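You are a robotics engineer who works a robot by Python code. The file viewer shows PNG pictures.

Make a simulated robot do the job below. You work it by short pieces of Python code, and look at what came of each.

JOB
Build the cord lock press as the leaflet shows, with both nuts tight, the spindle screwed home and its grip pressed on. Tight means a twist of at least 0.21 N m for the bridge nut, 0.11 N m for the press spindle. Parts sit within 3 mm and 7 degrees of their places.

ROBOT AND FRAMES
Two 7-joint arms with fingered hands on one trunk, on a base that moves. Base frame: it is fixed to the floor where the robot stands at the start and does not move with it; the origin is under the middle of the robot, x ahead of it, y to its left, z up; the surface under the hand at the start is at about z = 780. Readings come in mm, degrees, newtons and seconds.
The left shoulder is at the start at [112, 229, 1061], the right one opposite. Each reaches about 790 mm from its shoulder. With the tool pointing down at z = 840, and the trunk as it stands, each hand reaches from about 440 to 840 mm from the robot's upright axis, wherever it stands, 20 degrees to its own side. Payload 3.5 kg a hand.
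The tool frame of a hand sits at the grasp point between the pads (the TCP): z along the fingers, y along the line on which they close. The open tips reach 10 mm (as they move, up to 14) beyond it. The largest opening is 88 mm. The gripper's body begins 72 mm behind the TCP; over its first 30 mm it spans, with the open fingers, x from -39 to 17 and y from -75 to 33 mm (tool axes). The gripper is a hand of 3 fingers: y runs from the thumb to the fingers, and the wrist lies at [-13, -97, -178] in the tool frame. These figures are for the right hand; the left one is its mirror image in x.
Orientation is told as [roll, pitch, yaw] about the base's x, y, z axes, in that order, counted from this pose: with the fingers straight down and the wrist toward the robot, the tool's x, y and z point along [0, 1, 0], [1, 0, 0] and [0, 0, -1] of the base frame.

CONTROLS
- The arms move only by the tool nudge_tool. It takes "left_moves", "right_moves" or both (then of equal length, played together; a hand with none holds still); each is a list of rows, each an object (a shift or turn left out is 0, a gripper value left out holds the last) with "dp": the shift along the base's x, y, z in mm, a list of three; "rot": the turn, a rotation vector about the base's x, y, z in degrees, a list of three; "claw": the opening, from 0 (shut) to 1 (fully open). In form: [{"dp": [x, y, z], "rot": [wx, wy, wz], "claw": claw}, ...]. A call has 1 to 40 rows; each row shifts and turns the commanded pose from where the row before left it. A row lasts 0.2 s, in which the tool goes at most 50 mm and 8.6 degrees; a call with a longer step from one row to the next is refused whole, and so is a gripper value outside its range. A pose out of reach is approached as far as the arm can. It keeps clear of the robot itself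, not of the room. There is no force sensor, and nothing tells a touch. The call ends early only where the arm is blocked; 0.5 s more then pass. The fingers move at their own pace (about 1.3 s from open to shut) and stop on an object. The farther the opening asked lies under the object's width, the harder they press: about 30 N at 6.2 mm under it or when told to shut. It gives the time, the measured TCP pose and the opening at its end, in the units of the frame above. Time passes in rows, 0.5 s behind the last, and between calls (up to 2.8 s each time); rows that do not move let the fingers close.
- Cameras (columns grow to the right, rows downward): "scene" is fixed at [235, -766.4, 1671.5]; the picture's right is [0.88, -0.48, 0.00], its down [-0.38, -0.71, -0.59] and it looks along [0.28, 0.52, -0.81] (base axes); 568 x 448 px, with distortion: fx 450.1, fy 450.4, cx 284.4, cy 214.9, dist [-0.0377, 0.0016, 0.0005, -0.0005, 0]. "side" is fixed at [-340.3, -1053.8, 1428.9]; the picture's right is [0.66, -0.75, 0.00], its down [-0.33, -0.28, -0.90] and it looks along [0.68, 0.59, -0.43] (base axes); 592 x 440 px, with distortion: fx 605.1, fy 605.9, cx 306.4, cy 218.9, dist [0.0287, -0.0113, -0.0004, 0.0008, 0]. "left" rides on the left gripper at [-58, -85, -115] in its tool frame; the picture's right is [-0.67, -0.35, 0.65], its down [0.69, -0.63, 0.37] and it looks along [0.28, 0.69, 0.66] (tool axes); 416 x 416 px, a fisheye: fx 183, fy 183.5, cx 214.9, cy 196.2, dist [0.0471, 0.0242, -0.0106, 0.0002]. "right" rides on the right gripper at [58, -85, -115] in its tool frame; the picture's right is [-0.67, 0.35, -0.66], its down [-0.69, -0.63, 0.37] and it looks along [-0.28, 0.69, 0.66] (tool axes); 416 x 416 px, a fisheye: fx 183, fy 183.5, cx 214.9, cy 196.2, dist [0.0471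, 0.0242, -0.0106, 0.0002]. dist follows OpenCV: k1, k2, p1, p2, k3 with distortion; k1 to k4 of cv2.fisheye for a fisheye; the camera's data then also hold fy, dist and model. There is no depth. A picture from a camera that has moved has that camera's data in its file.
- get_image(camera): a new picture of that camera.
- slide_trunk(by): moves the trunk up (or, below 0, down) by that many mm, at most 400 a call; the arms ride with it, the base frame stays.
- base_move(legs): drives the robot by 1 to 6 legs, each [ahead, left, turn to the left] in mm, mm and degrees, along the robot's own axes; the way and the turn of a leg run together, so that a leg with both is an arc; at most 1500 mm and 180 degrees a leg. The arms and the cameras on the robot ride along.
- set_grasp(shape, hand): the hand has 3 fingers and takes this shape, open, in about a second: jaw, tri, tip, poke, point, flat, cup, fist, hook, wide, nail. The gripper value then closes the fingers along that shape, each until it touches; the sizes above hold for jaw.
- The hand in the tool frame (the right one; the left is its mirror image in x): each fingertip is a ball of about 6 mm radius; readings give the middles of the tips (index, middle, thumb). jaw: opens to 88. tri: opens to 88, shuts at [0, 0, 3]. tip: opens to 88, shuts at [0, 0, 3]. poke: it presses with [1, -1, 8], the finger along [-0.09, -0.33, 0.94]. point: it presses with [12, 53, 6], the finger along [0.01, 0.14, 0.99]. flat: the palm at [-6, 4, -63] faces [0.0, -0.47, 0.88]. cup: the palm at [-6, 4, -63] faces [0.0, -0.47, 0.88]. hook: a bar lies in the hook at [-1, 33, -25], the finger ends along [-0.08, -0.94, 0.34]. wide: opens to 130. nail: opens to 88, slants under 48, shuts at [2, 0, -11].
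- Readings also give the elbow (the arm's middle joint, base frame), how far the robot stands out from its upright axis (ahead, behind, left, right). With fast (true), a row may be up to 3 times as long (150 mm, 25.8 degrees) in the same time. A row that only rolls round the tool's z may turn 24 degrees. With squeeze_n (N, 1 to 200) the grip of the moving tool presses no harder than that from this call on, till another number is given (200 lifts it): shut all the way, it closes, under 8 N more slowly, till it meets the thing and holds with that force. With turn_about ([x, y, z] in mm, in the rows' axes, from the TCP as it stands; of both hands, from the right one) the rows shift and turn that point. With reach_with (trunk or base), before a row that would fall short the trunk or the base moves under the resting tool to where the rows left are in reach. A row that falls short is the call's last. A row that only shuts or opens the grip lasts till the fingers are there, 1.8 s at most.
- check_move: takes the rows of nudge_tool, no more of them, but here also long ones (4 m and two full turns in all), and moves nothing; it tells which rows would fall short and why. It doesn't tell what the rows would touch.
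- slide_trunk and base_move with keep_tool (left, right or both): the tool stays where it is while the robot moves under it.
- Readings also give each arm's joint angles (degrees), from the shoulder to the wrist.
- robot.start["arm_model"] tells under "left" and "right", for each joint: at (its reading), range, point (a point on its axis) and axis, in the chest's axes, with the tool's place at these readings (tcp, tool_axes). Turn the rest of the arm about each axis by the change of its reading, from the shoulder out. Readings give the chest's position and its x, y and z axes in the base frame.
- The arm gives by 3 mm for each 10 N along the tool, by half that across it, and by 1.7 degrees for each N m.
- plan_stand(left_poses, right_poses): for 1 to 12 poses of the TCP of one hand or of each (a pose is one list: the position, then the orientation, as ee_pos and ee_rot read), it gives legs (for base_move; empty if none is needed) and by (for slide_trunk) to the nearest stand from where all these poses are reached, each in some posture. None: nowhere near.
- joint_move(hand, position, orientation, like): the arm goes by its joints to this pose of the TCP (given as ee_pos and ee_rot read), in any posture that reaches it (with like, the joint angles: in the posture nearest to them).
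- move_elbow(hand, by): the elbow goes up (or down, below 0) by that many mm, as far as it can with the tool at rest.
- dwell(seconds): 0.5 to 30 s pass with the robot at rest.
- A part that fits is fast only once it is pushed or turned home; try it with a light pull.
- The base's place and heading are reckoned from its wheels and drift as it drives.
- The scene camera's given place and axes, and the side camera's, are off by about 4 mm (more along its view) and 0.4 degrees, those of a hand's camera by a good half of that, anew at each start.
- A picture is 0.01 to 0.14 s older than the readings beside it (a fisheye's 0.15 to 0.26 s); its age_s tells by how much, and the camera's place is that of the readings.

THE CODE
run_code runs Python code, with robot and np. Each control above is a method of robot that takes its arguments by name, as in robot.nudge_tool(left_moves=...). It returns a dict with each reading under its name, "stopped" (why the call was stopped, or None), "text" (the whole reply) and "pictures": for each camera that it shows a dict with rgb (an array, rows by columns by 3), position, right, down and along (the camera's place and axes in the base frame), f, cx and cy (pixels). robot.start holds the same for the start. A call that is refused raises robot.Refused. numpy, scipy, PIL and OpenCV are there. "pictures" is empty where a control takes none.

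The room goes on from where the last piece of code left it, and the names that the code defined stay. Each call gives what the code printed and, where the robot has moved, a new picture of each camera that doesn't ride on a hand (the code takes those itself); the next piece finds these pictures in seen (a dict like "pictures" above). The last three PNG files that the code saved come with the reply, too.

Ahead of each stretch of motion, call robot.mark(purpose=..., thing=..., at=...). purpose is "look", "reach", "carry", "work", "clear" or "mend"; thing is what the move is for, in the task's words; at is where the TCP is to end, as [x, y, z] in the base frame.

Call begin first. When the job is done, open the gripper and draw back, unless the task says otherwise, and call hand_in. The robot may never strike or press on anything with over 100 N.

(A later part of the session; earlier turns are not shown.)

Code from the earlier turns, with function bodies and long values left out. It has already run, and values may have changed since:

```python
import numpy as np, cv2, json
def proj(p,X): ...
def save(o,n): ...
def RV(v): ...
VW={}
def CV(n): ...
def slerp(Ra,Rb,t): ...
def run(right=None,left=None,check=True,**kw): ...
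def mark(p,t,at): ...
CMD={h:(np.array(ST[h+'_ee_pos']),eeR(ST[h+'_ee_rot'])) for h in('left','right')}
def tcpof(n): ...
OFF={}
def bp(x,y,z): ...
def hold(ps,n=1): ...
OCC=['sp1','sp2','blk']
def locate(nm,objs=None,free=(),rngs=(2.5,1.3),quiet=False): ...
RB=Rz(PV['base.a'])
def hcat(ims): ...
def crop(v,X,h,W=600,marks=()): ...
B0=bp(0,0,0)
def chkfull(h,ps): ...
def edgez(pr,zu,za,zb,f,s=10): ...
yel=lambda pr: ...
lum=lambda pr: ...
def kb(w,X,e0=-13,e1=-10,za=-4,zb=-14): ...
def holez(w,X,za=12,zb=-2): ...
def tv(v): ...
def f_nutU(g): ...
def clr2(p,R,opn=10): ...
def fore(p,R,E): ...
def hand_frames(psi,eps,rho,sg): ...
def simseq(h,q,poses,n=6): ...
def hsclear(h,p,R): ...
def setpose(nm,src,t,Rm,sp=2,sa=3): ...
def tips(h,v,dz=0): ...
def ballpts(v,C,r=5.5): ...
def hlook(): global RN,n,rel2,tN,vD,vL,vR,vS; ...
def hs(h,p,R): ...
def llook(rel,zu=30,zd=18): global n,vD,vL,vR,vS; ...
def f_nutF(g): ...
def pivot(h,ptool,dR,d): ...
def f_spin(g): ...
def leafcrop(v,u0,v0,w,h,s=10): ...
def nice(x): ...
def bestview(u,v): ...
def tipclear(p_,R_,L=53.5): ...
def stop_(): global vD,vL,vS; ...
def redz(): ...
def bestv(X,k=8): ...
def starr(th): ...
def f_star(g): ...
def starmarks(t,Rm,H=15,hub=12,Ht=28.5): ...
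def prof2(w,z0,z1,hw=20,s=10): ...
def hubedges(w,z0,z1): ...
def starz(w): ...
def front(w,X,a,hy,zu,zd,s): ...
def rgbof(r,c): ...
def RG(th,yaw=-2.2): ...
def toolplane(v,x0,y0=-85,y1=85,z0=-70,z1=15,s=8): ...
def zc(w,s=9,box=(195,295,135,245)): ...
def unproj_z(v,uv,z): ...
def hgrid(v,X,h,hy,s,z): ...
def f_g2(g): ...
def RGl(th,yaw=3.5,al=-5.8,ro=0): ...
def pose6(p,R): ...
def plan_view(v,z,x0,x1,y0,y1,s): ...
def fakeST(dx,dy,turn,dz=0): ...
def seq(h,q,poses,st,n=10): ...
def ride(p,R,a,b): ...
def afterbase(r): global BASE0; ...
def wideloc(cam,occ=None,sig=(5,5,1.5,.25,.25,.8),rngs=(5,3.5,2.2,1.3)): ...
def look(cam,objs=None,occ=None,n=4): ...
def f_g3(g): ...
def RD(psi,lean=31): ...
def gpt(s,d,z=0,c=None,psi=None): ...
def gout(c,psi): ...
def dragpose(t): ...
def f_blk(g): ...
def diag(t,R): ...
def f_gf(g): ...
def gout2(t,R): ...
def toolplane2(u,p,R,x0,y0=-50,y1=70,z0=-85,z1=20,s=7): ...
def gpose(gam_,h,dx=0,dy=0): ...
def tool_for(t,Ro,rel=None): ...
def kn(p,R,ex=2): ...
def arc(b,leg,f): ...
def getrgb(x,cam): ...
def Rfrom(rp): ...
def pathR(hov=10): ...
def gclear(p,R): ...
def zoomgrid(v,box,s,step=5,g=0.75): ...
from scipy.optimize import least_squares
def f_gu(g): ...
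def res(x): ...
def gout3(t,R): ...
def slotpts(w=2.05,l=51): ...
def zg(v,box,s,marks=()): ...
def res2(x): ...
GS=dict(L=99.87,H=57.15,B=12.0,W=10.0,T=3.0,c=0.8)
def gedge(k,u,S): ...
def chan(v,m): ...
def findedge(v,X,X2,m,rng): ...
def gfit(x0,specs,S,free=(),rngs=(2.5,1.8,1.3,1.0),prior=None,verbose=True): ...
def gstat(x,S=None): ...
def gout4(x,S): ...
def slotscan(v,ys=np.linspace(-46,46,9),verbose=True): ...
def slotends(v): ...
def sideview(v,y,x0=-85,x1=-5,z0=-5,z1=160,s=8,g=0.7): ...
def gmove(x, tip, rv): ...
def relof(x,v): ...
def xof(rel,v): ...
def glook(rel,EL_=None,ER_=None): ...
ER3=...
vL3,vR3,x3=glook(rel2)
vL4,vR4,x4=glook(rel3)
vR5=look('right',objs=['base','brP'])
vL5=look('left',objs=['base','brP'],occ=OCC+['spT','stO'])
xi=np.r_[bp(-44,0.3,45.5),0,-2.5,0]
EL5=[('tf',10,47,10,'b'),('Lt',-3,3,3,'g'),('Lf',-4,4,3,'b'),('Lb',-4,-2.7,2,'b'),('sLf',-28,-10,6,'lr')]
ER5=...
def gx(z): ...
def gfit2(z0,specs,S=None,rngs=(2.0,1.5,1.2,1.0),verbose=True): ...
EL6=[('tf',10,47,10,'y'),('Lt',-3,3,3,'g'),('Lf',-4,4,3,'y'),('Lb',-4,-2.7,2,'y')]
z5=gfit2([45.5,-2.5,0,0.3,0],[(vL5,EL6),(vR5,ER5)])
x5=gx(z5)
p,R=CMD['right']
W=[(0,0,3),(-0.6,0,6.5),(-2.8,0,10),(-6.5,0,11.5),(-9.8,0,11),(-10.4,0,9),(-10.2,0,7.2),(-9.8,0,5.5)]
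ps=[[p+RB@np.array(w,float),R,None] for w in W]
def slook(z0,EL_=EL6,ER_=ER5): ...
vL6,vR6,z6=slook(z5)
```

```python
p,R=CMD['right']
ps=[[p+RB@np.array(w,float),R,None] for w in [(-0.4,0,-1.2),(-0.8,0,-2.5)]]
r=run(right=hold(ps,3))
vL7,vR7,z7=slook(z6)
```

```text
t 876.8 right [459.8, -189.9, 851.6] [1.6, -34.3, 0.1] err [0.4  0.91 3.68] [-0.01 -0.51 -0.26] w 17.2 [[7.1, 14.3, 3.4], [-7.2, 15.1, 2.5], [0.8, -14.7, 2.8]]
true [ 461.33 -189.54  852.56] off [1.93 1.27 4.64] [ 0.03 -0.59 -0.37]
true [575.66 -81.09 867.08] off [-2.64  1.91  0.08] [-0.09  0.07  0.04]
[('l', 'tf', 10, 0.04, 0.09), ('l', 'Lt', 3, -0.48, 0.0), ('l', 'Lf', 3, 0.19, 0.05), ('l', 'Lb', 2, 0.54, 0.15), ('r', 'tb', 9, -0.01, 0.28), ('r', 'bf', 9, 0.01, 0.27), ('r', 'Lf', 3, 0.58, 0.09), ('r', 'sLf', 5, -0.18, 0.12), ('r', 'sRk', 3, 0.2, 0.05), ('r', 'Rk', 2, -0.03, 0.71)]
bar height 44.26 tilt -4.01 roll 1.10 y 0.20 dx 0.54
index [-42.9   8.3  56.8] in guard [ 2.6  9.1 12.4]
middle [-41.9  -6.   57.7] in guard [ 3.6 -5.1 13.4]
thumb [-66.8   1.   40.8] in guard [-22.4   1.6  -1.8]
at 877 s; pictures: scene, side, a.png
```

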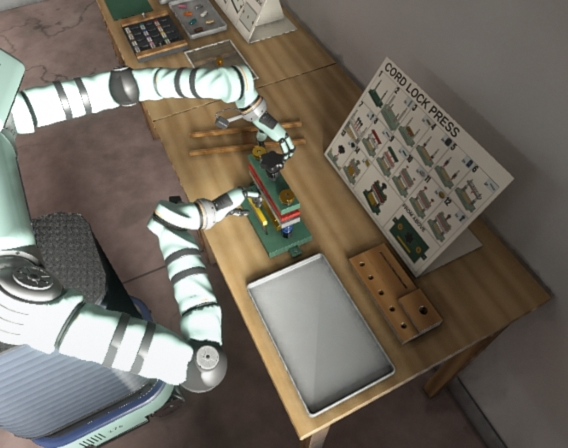

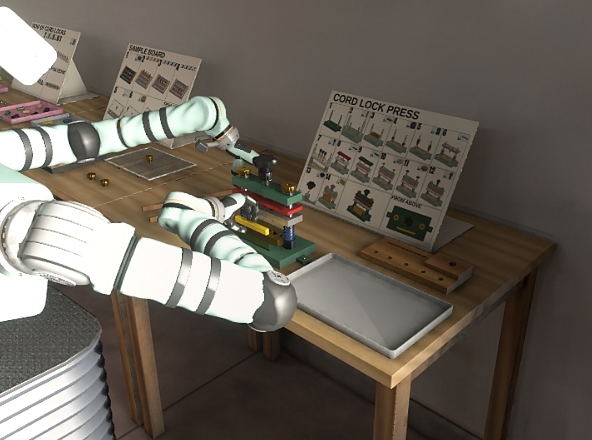

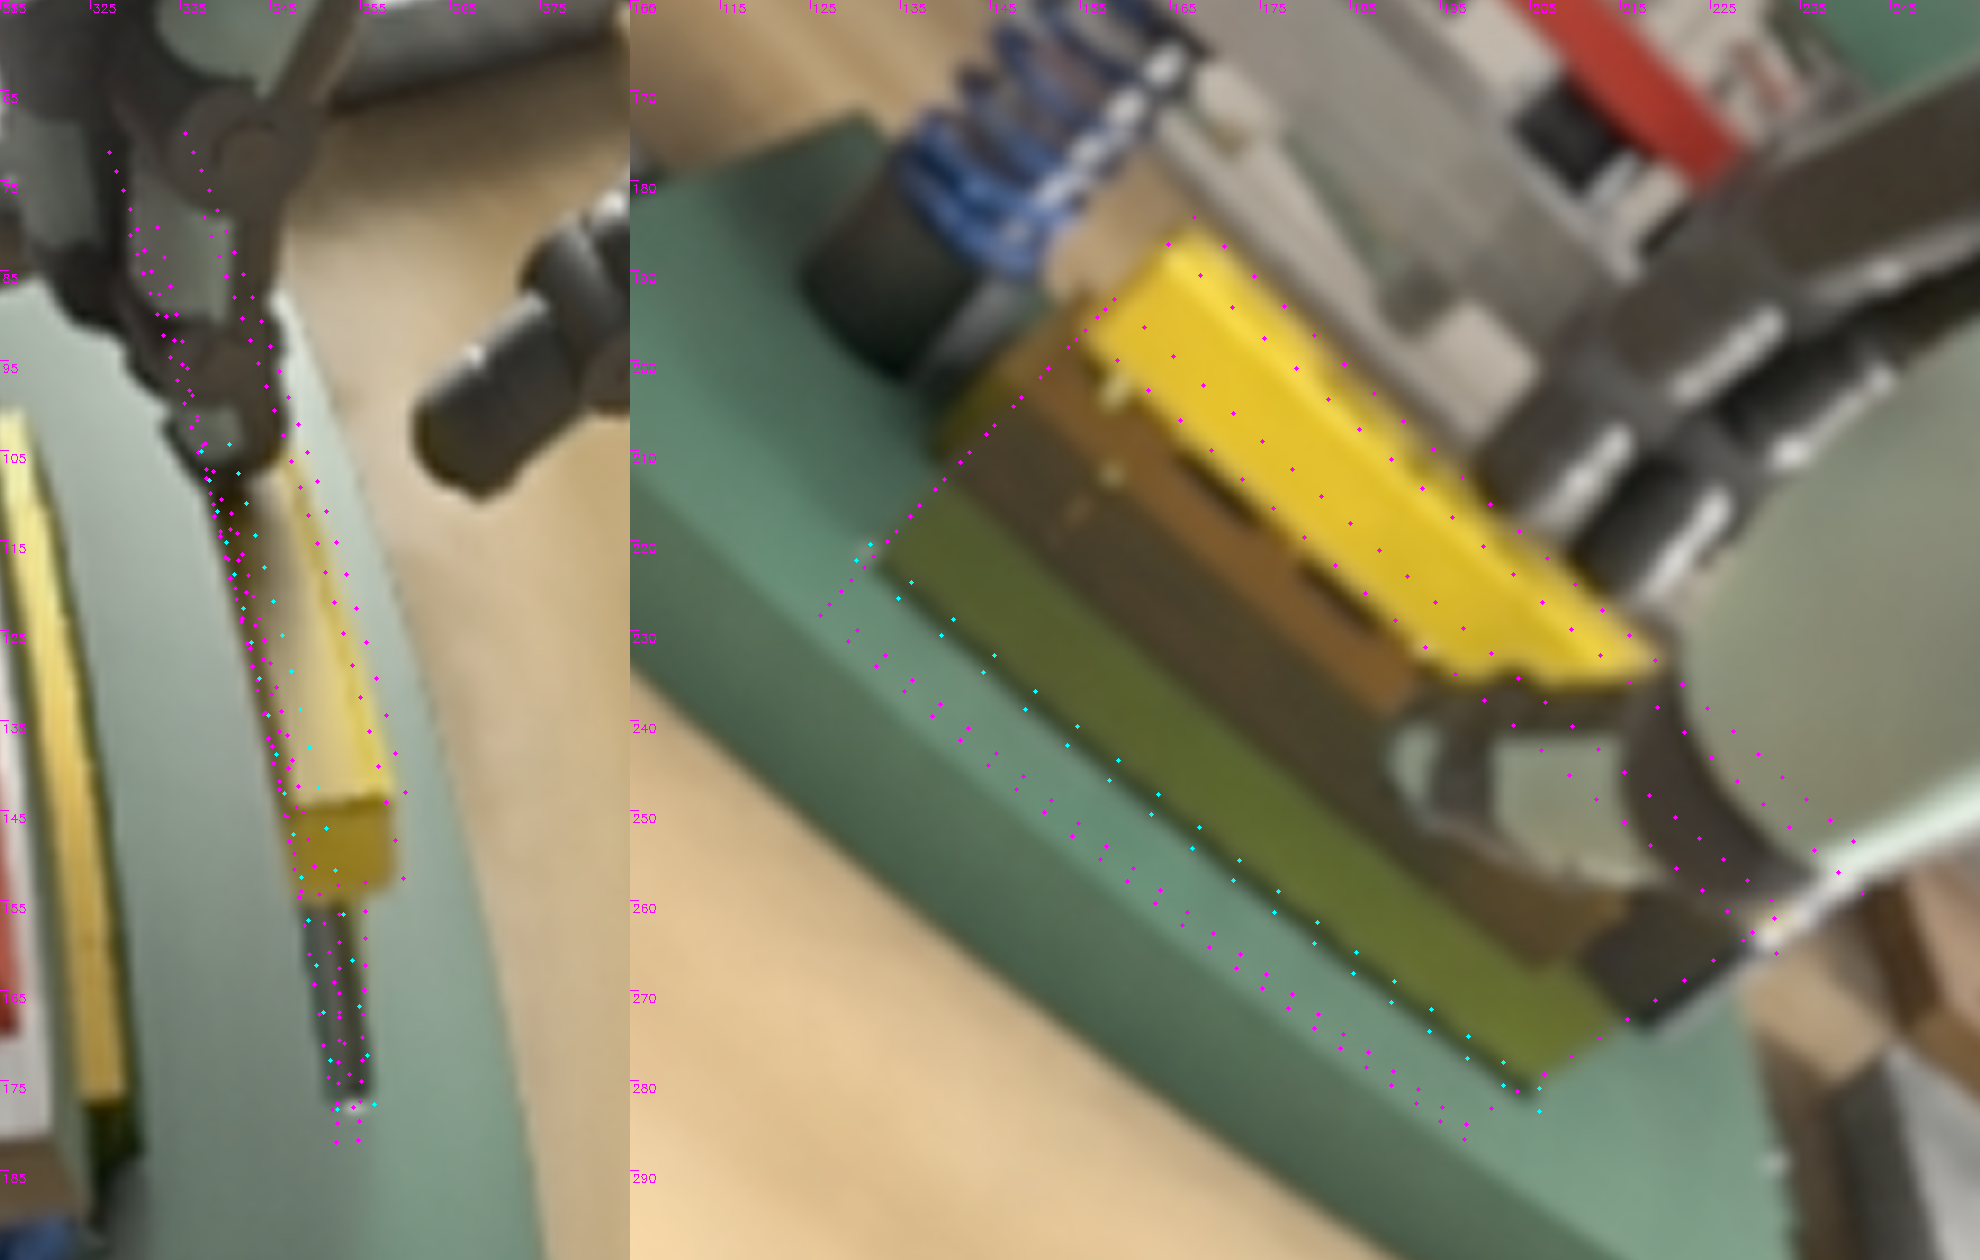

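```python
p,R=CMD['right']
ps=[[p+RB@np.array(w,float),R,None] for w in [(1.0,0,1.6),(2.2,0,2.8)]]
r=run(right=hold(ps,3))
vL8,vR8,z8=slook(z6); print('bar x',-42+z8[4]+z8[0]*np.sin(np.radians(z8[1])))
```

```text
t 878.2 right [462.1, -189.7, 853.3] [1.6, -34.0, 0.1] err [0.5  1.2  2.58] [-0.01 -0.21 -0.26] w 16.3 [[7.1, 14.3, 3.4], [-7.0, 12.0, 3.0], [0.8, -14.7, 2.8]]
true [ 462.41 -189.22  853.71] off [0.8  1.68 2.98] [ 0.32 -0.44 -0.26]
true [575.88 -80.76 867.23] off [-2.42  2.24  0.23] [-0.1   0.08  0.05]
[('l', 'tf', 10, 0.01, 0.06), ('l', 'Lt', 3, -0.49, 0.05), ('l', 'Lf', 3, 0.21, 0.0), ('l', 'Lb', 2, 0.52, 0.2), ('r', 'tb', 9, -0.18, 0.09), ('r', 'bf', 8, 0.31, 0.16), ('r', 'Lf', 3, 0.42, 0.05), ('r', 'sLf', 5, -0.13, 0.1), ('r', 'sRk', 3, 0.07, 0.08), ('r', 'Rk', 2, -0.31, 0.35)]
bar height 44.03 tilt -4.97 roll 1.05 y -0.11 dx 0.38
index [-41.8   8.6  58. ] in guard [ 4.8  9.8 13.6]
middle [-43.1  -5.6  56.6] in guard [ 3.4 -4.4 12.6]
thumb [-65.7   1.4  42. ] in guard [-20.4   2.3  -0.1]
bar x -45.43496967258334
at 878 s; pictures: scene, side, a.png
```

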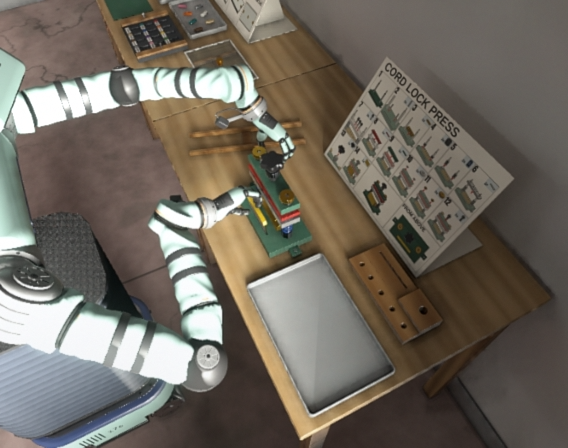

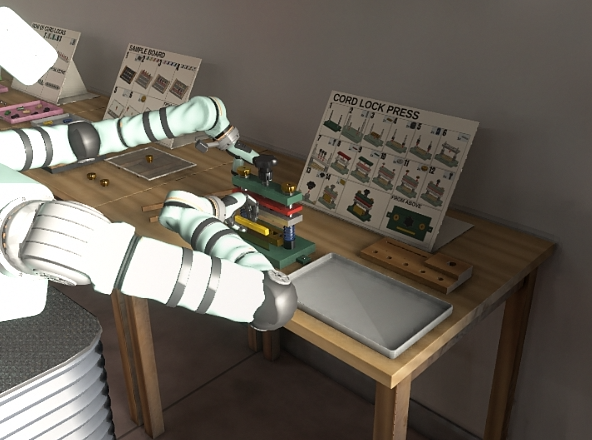

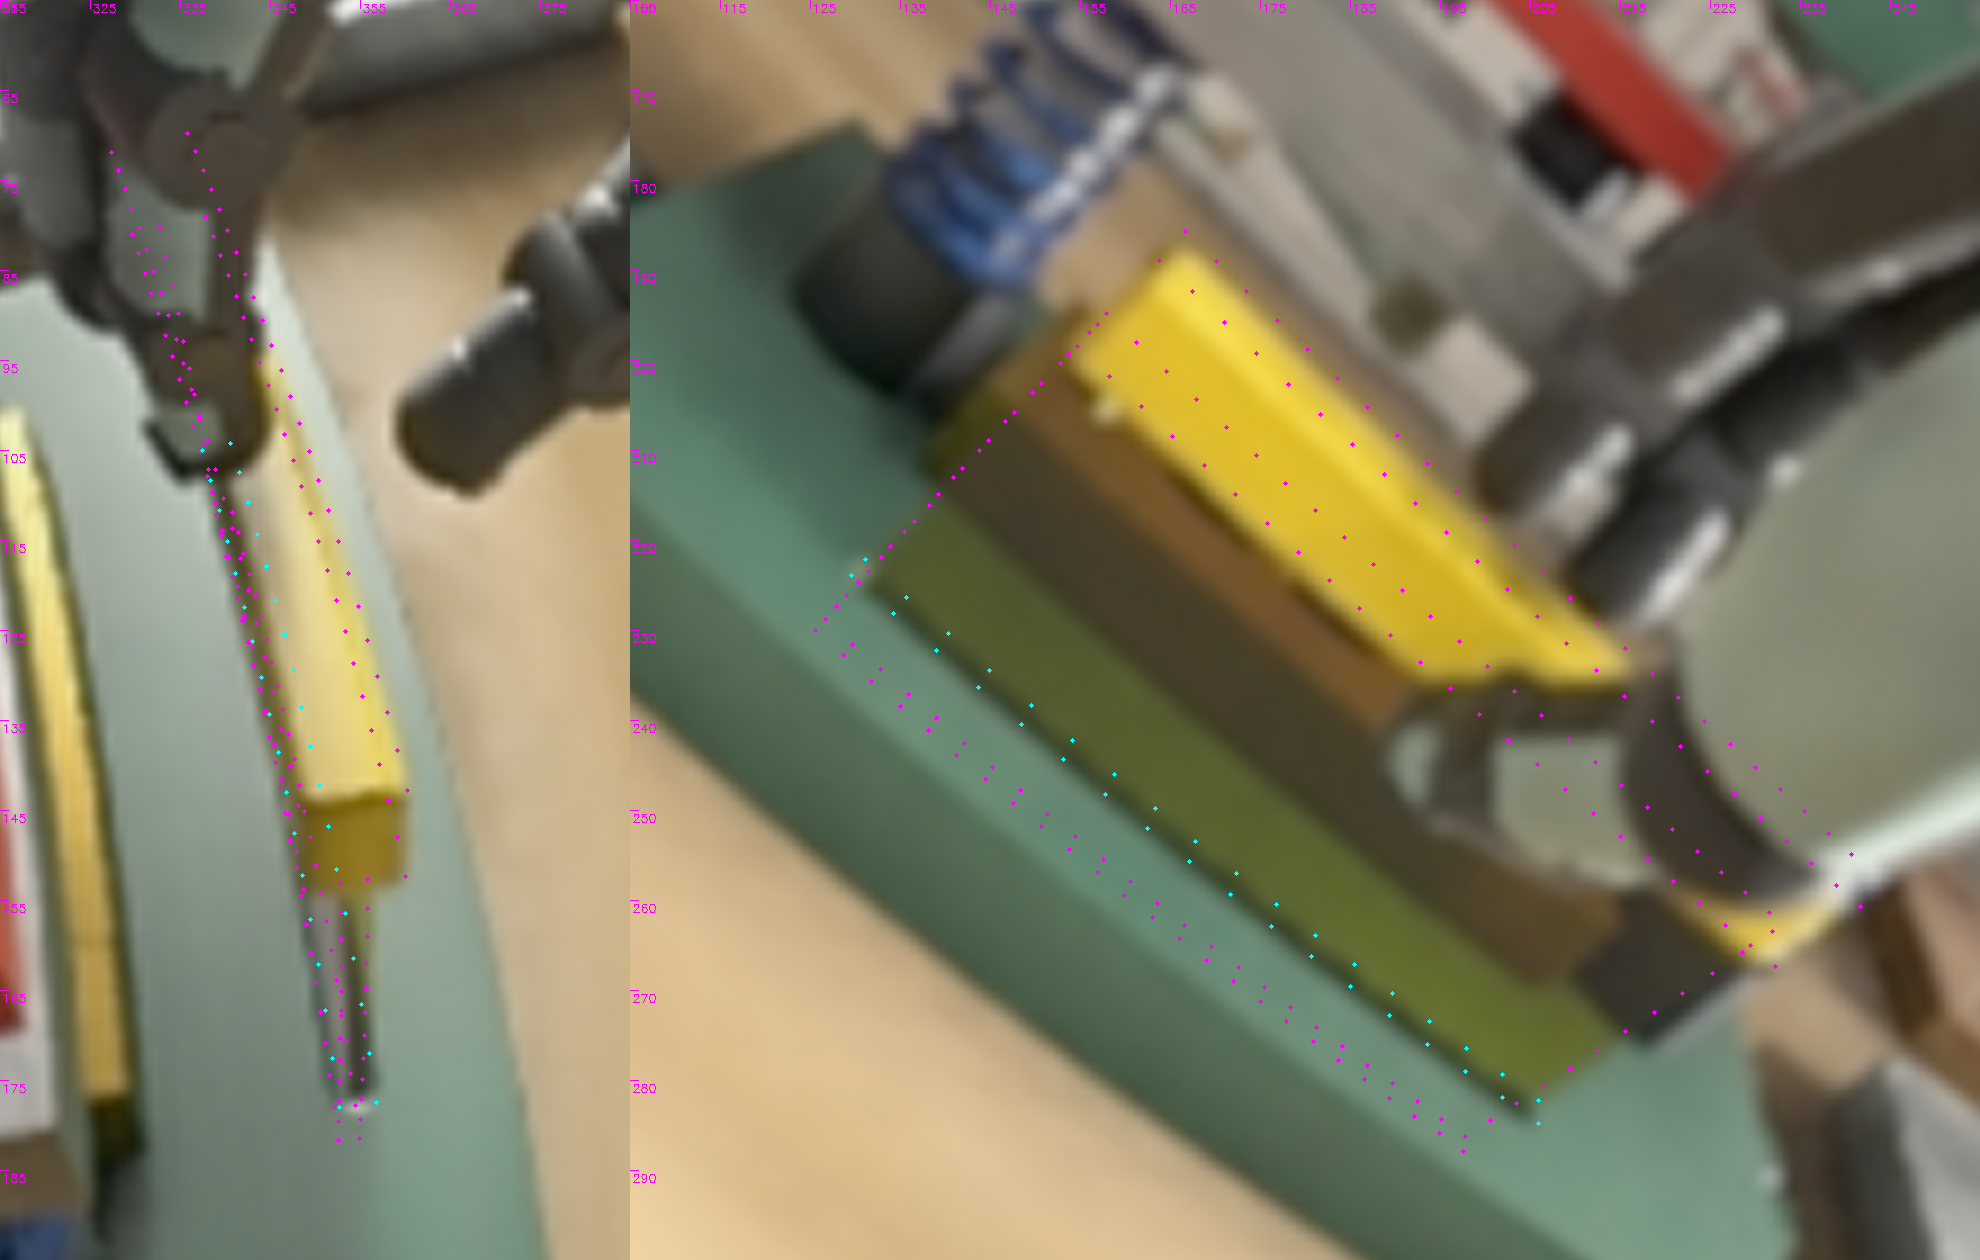

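```python
p,R=CMD['right']
mark('work','guard',p+RB@[9,0,6.3])
ps=[[p+RB@np.array(w,float),R,c] for w,c in [((0,0,3.5),None),((1,0,6.3),0.11),((4,0,6.3),None),((6.8,0,6.3),None),((8.5,0,6.3),None)]]
r=run(right=hold(ps,3))
vL9,vR9,z9=slook(z6); print('bar x',-42+z9[4]+z9[0]*np.sin(np.radians(z9[1])))
save(hcat([sideview(vL9,-10,z1=130,z0=20,x0=-85,s=9),sideview(vL9,2,z1=130,z0=20,x0=-85,s=9)]),'b.png')
```

```text
t 880.2 right [471.6, -190.8, 858.1] [1.8, -33.6, 0.0] err [1.5  0.43 1.08] [ 0.15  0.19 -0.25] w 9.3 [[6.9, 10.4, 3.2], [-6.8, 10.8, 2.1], [0.4, -10.7, 3.1]]
true [ 471.61 -190.9   856.77] off [ 1.52  0.33 -0.25] [ 0.28  0.21 -0.26]
true [576.45 -81.31 866.8 ] off [-1.85  1.69 -0.2 ] [-0.09  0.07  0.05]
[('l', 'tf', 10, 0.0, 0.05), ('l', 'Lt', 3, -0.41, 0.05), ('l', 'Lf', 3, 0.2, 0.0), ('l', 'Lb', 2, 0.79, 0.1), ('r', 'tb', 9, -0.21, 0.07), ('r', 'bf', 8, 0.4, 0.1), ('r', 'Lf', 3, 0.29, 0.17), ('r', 'sLf', 5, -0.11, 0.11), ('r', 'sRk', 3, 0.1, 0.09)]
bar height 45.00 tilt -0.74 roll 0.46 y -0.15 dx 0.41
index [-35.8   7.   58.9] in guard [ 6.6  7.6 13.8]
middle [-35.3  -6.8  59.7] in guard [ 7.1 -6.1 14.6]
thumb [-53.   -0.2  47.2] in guard [-10.8   0.3   2.3]
bar x -42.17171543649013
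at 880 s; pictures: scene, side, a.png, b.png
```

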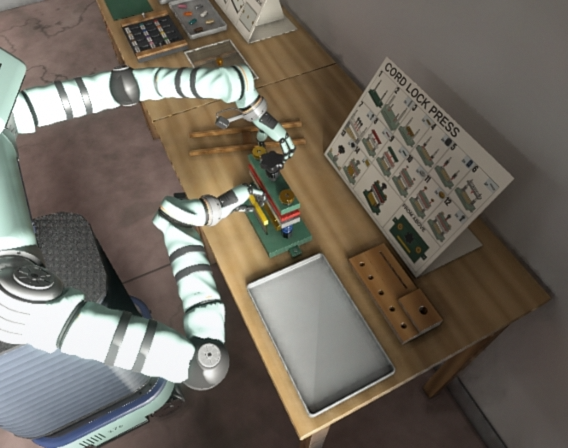

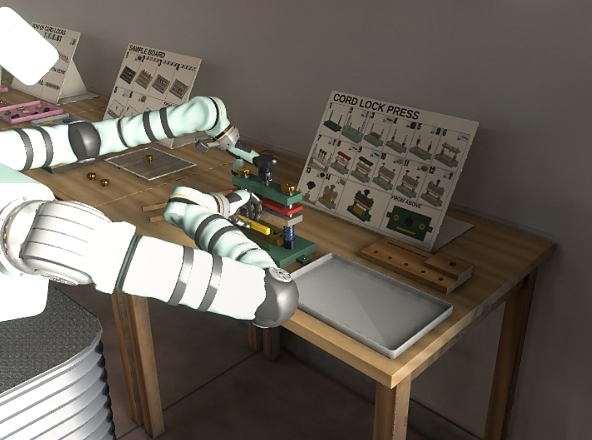

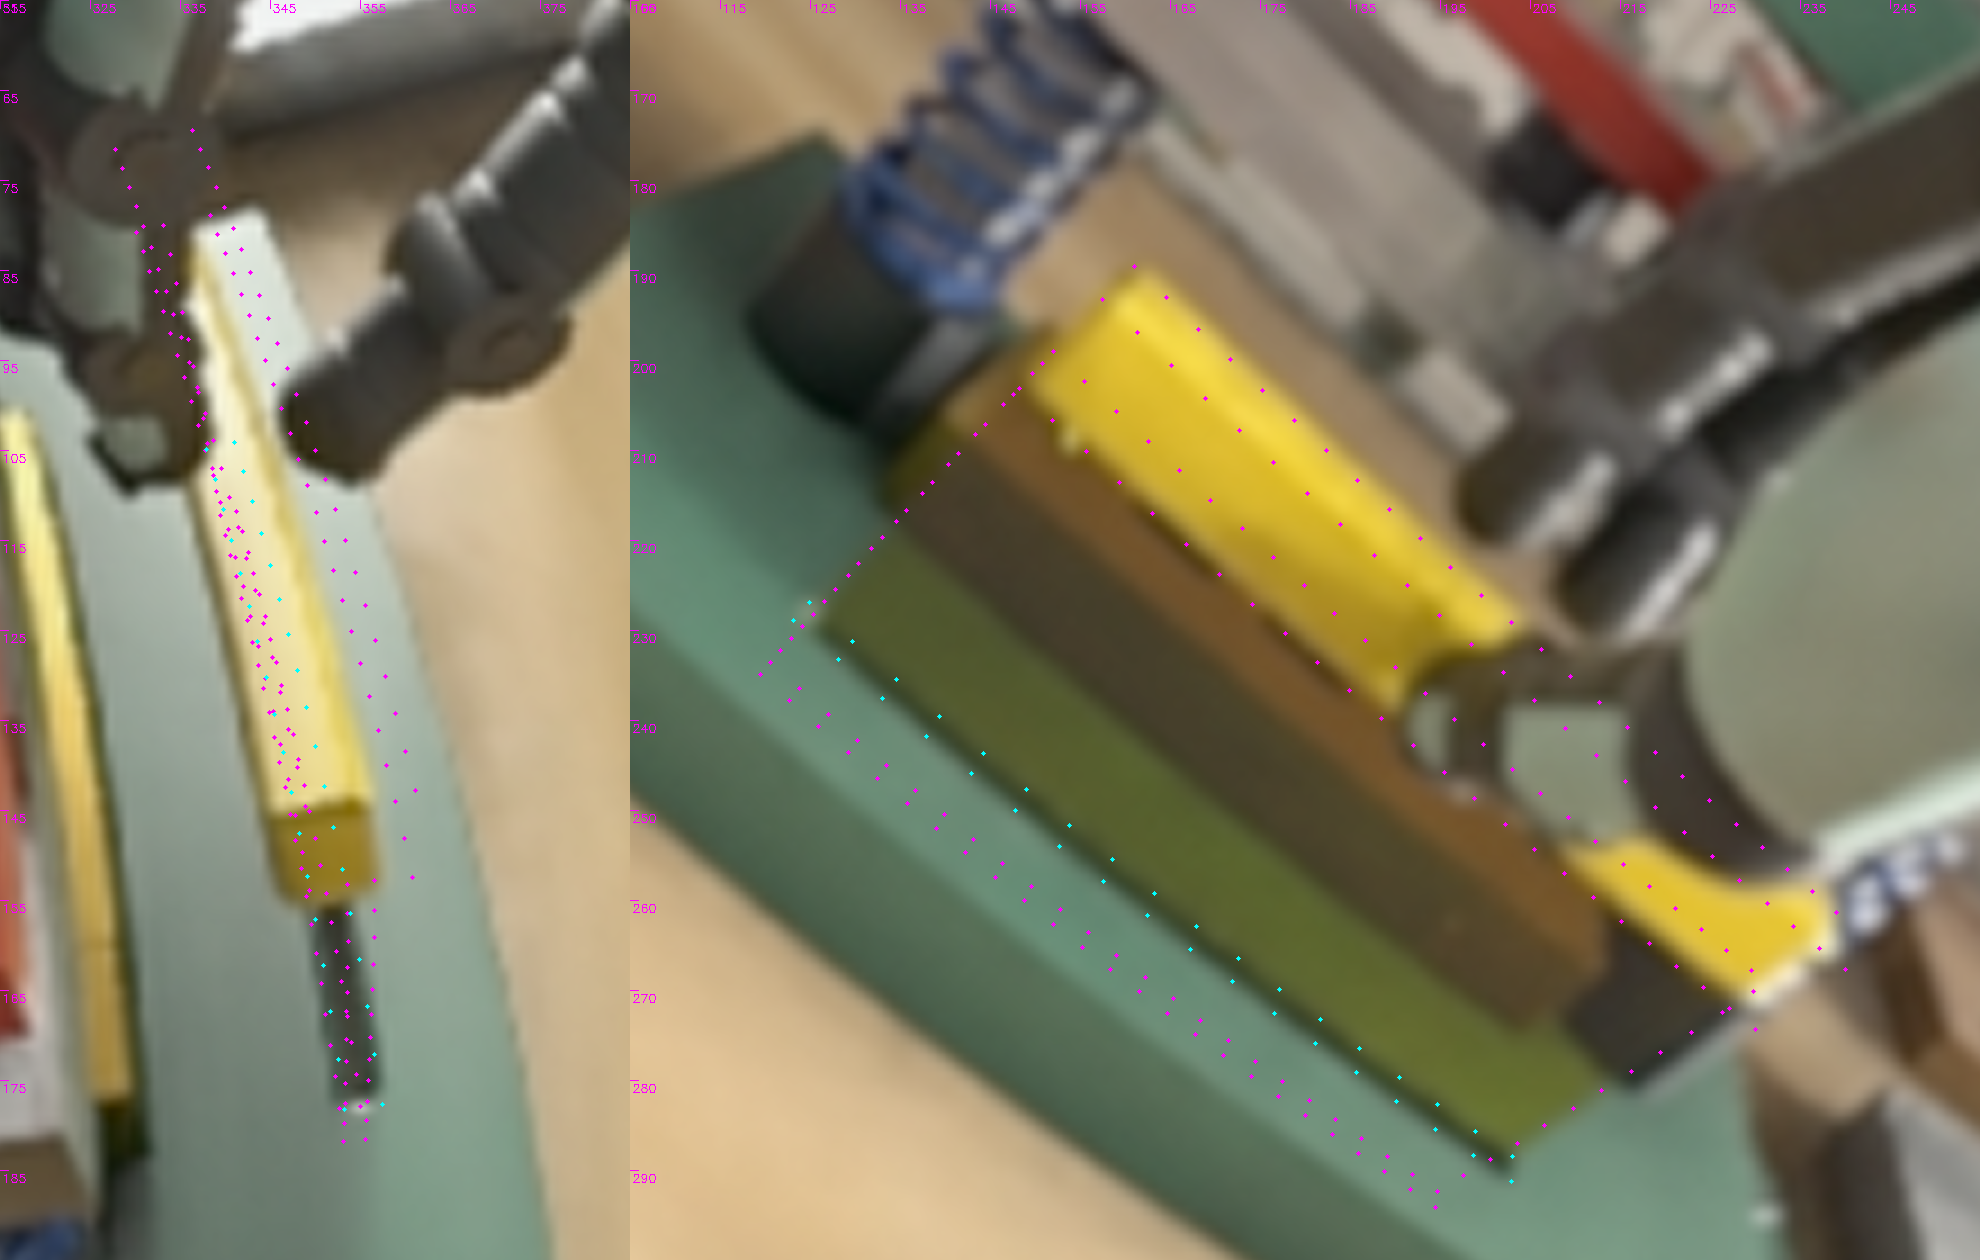

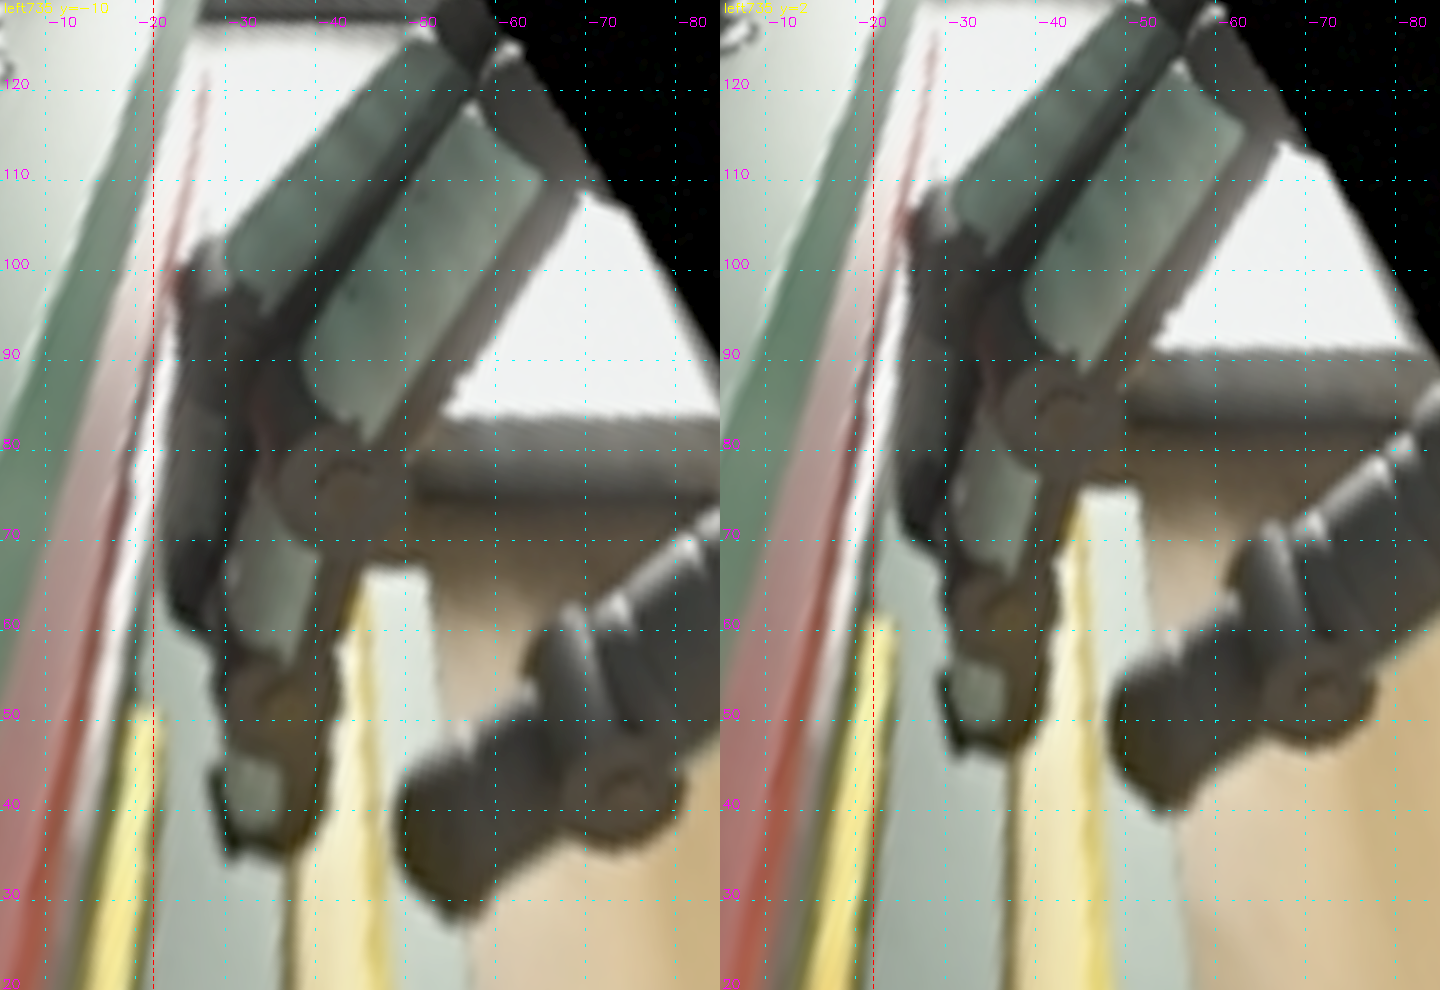

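```python
p,R=CMD['right']
W=[((-2,0,3),None),((-6,0,8),None),((-15,-1,16),None),((-30,-5,26),None),((-49,-13,37),0.35),((-68,-24,47),0.6),((-85,-37,55),0.85),((-98,-49,60),1.0),((-105,-56,63),None)]
psR=[[p+np.array(w,float),R,c] for w,c in W]
pl,Rl=CMD['left']
fr=[0.02,0.07,0.16,0.3,0.47,0.65,0.82,0.94,1.0]
dL=np.array([-25,105,60.])
psL=[[pl+dL*f,Rl,c] for f,c in zip(fr,[None,None,None,None,0.6,0.75,0.9,1.0,None])]
for (a,Ra,_),(b,Rb,_) in zip(psR,psL): print(np.round(a),round(hsclear('right',a+OFF['right'][0],Ra),1),np.round(b),round(hsclear('left',b+OFF['left'][0],Rb),1))
print(chkfull('right',psR)); print(chkfull('left',psL))
```

```text
[ 468. -191.  860.] 4.5 [578. -81. 868.] 30.0
[ 464. -191.  865.] 8.5 [577. -76. 871.] 34.7
[ 455. -192.  873.] 17.5 [574. -66. 877.] 37.6
[ 440. -196.  883.] 32.3 [571. -52. 885.] 38.1
[ 421. -204.  894.] 51.0 [567. -34. 895.] 41.7
[ 402. -215.  904.] 69.5 [562. -15. 906.] 53.1
[ 385. -228.  912.] 86.1 [558.   3. 916.] 68.3
[ 372. -240.  917.] 98.9 [555.  16. 923.] 80.4
[ 365. -247.  920.] 105.8 [553.  22. 927.] 86.7
right hand would fall short: row 6, 7, 8, 9 (row 6: joint 4 at its end (1 is at the shoulder); short by 6.0 mm and 0.0 degrees; the last pose is in reach with the trunk moved by 50.0 mm; with reach_with the robot looks for a place from which the rows are in reach)
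right fingertips at the last pose, as now bent (base frame): [[375.0, -239.0, 923.0], [376.0, -253.0, 923.0], [358.0, -246.0, 911.0]]
every row is in reach
left fingertips at the last pose, as now bent (base frame): [[564.0, -2.0, 922.0], [576.0, 7.0, 923.0], [536.0, 44.0, 924.0]]
at 880 s; pictures: scene, side
```

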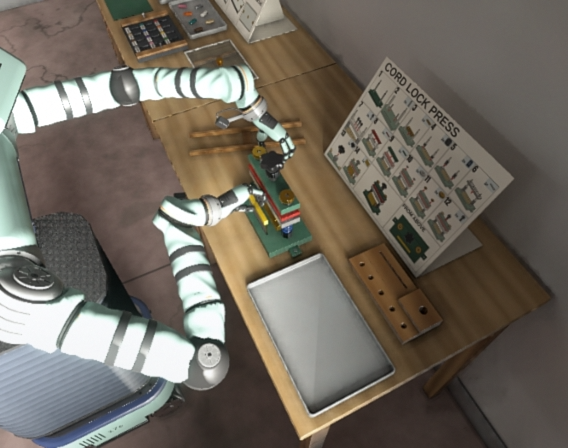

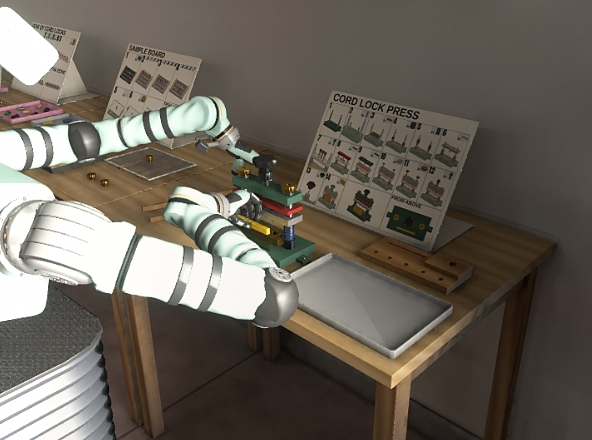

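```python
p,R=CMD['right']; Rend=Rfrom([0,-15,18])
W=[((-2,0,3),None,0),((-6,0,8),None,0),((-15,-2,16),None,0),((-27,-10,26),None,.04),((-37,-28,36),None,.14),((-43,-55,45),0.3,.3),((-45,-90,53),0.5,.5),((-45,-125,59),0.7,.7),((-44,-155,63),0.9,.87),((-43,-174,65),1.0,.97),((-43,-180,65),None,1)]
psR=[[p+np.array(w,float),slerp(R,Rend,f),c] for w,c,f in W]
fr=[0.015,0.05,0.11,0.2,0.32,0.46,0.61,0.76,0.89,0.97,1.0]
psL=[[pl+dL*f,Rl,c] for f,c in zip(fr,[None,None,None,None,None,0.6,0.7,0.8,0.9,1.0,None])]
for (a,Ra,_),(b,Rb,_) in zip(psR,psL): print(np.round(a),round(hsclear('right',a+OFF['right'][0],Ra),1),np.round(b),round(hsclear('left',b+OFF['left'][0],Rb),1))
print(chkfull('right',psR)); print(chkfull('left',psL))
```

```text
[ 468. -191.  860.] 4.5 [578. -81. 868.] 29.6
[ 464. -191.  865.] 8.5 [577. -78. 870.] 32.8
[ 455. -193.  873.] 17.4 [576. -71. 874.] 38.5
[ 443. -201.  883.] 28.5 [573. -62. 879.] 37.5
[ 433. -219.  893.] 36.2 [570. -49. 886.] 38.2
[ 427. -246.  902.] 38.6 [567. -35. 895.] 41.3
[ 425. -281.  910.] 37.1 [563. -19. 904.] 50.0
[ 425. -316.  916.] 42.9 [559.  -3. 913.] 62.6
[ 426. -346.  920.] 60.2 [556.  10. 920.] 75.2
[ 427. -365.  922.] 74.4 [554.  19. 925.] 83.6
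[ 427. -371.  922.] 79.2 [553.  22. 927.] 86.7
every row is in reach
right fingertips at the last pose, as now bent (base frame): [[435.0, -360.0, 921.0], [440.0, -373.0, 922.0], [418.0, -373.0, 916.0]]
every row is in reach
left fingertips at the last pose, as now bent (base frame): [[564.0, -2.0, 922.0], [575.0, 8.0, 923.0], [536.0, 44.0, 924.0]]
at 880 s; pictures: scene, side
```

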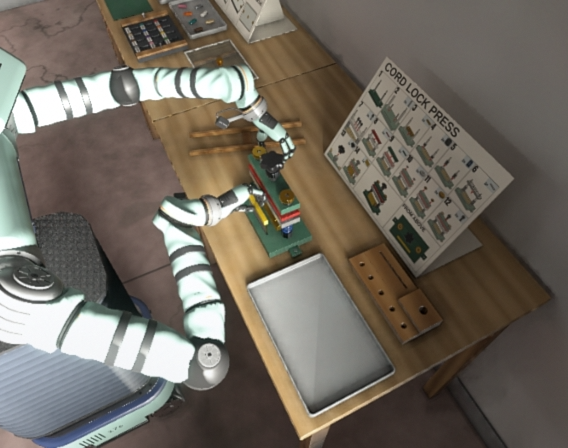

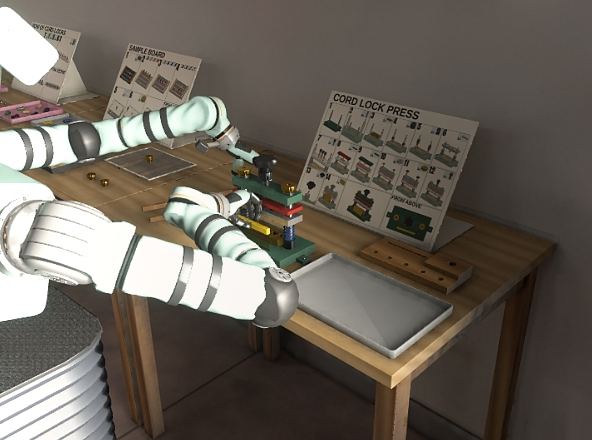

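```python
mark('clear','guard',psR[-1][0])
r=run(right=hold(psR,2),left=hold(psL,2))
print(r['stopped'])
vRf=look('right',objs=['base','brP']); locate(vRf,rngs=(4,2.5,1.3))
vLf=look('left',objs=['base','brP'],occ=OCC+['spT','stO']); locate(vLf,rngs=(4,2.5,1.3))
xu=gx([44.5,0,0,0.2,0])
save(hcat([crop(vRf,bp(0,0,85),135,980),crop(vLf,bp(0,0,85),135,980)]),'a.png')
save(hcat([crop(vRf,bp(-42,0,30),70,980,marks=[gout4(xu,GS)]),crop(vLf,bp(-42,0,30),70,980,marks=[gout4(xu,GS)])]),'b.png')
```

```text
t 882.8 right [427.7, -369.7, 923.9] [0.1, -15.1, 17.7] err [0.6  1.53 1.88] [ 0.12 -0.07 -0.27] w 82.0 [[7.2, 47.2, 3.1], [-7.2, 48.6, 3.6], [-0.5, -48.8, 1.1]]
t 882.8 left [553.5, 23.5, 925.6] [-0.1, -0.2, -51.0] err [ 0.2  1.5 -1.4] [-0.22 -0.05 -0.  ] w 82.1 [[-7.0, 47.9, 2.3], [6.5, 50.7, 4.6], [-1.0, -50.3, 0.4]]
None
{'right736': (224, 0.2)}
right736 res [-0.22 -0.79 -0.19 -0.04 -0.08 -0.24] true [ 427.14 -370.    923.1 ] off [0.05 1.22 1.08] [ 0.16 -0.19 -0.31]
{'left737': (222, 0.16)}
left737 res [ 0.03 -0.92  1.25  0.18  0.13 -0.11] true [551.38  23.48 927.25] off [-1.92  1.48  0.25] [-0.07  0.09  0.02]
at 883 s; pictures: scene, side, a.png, b.png
```

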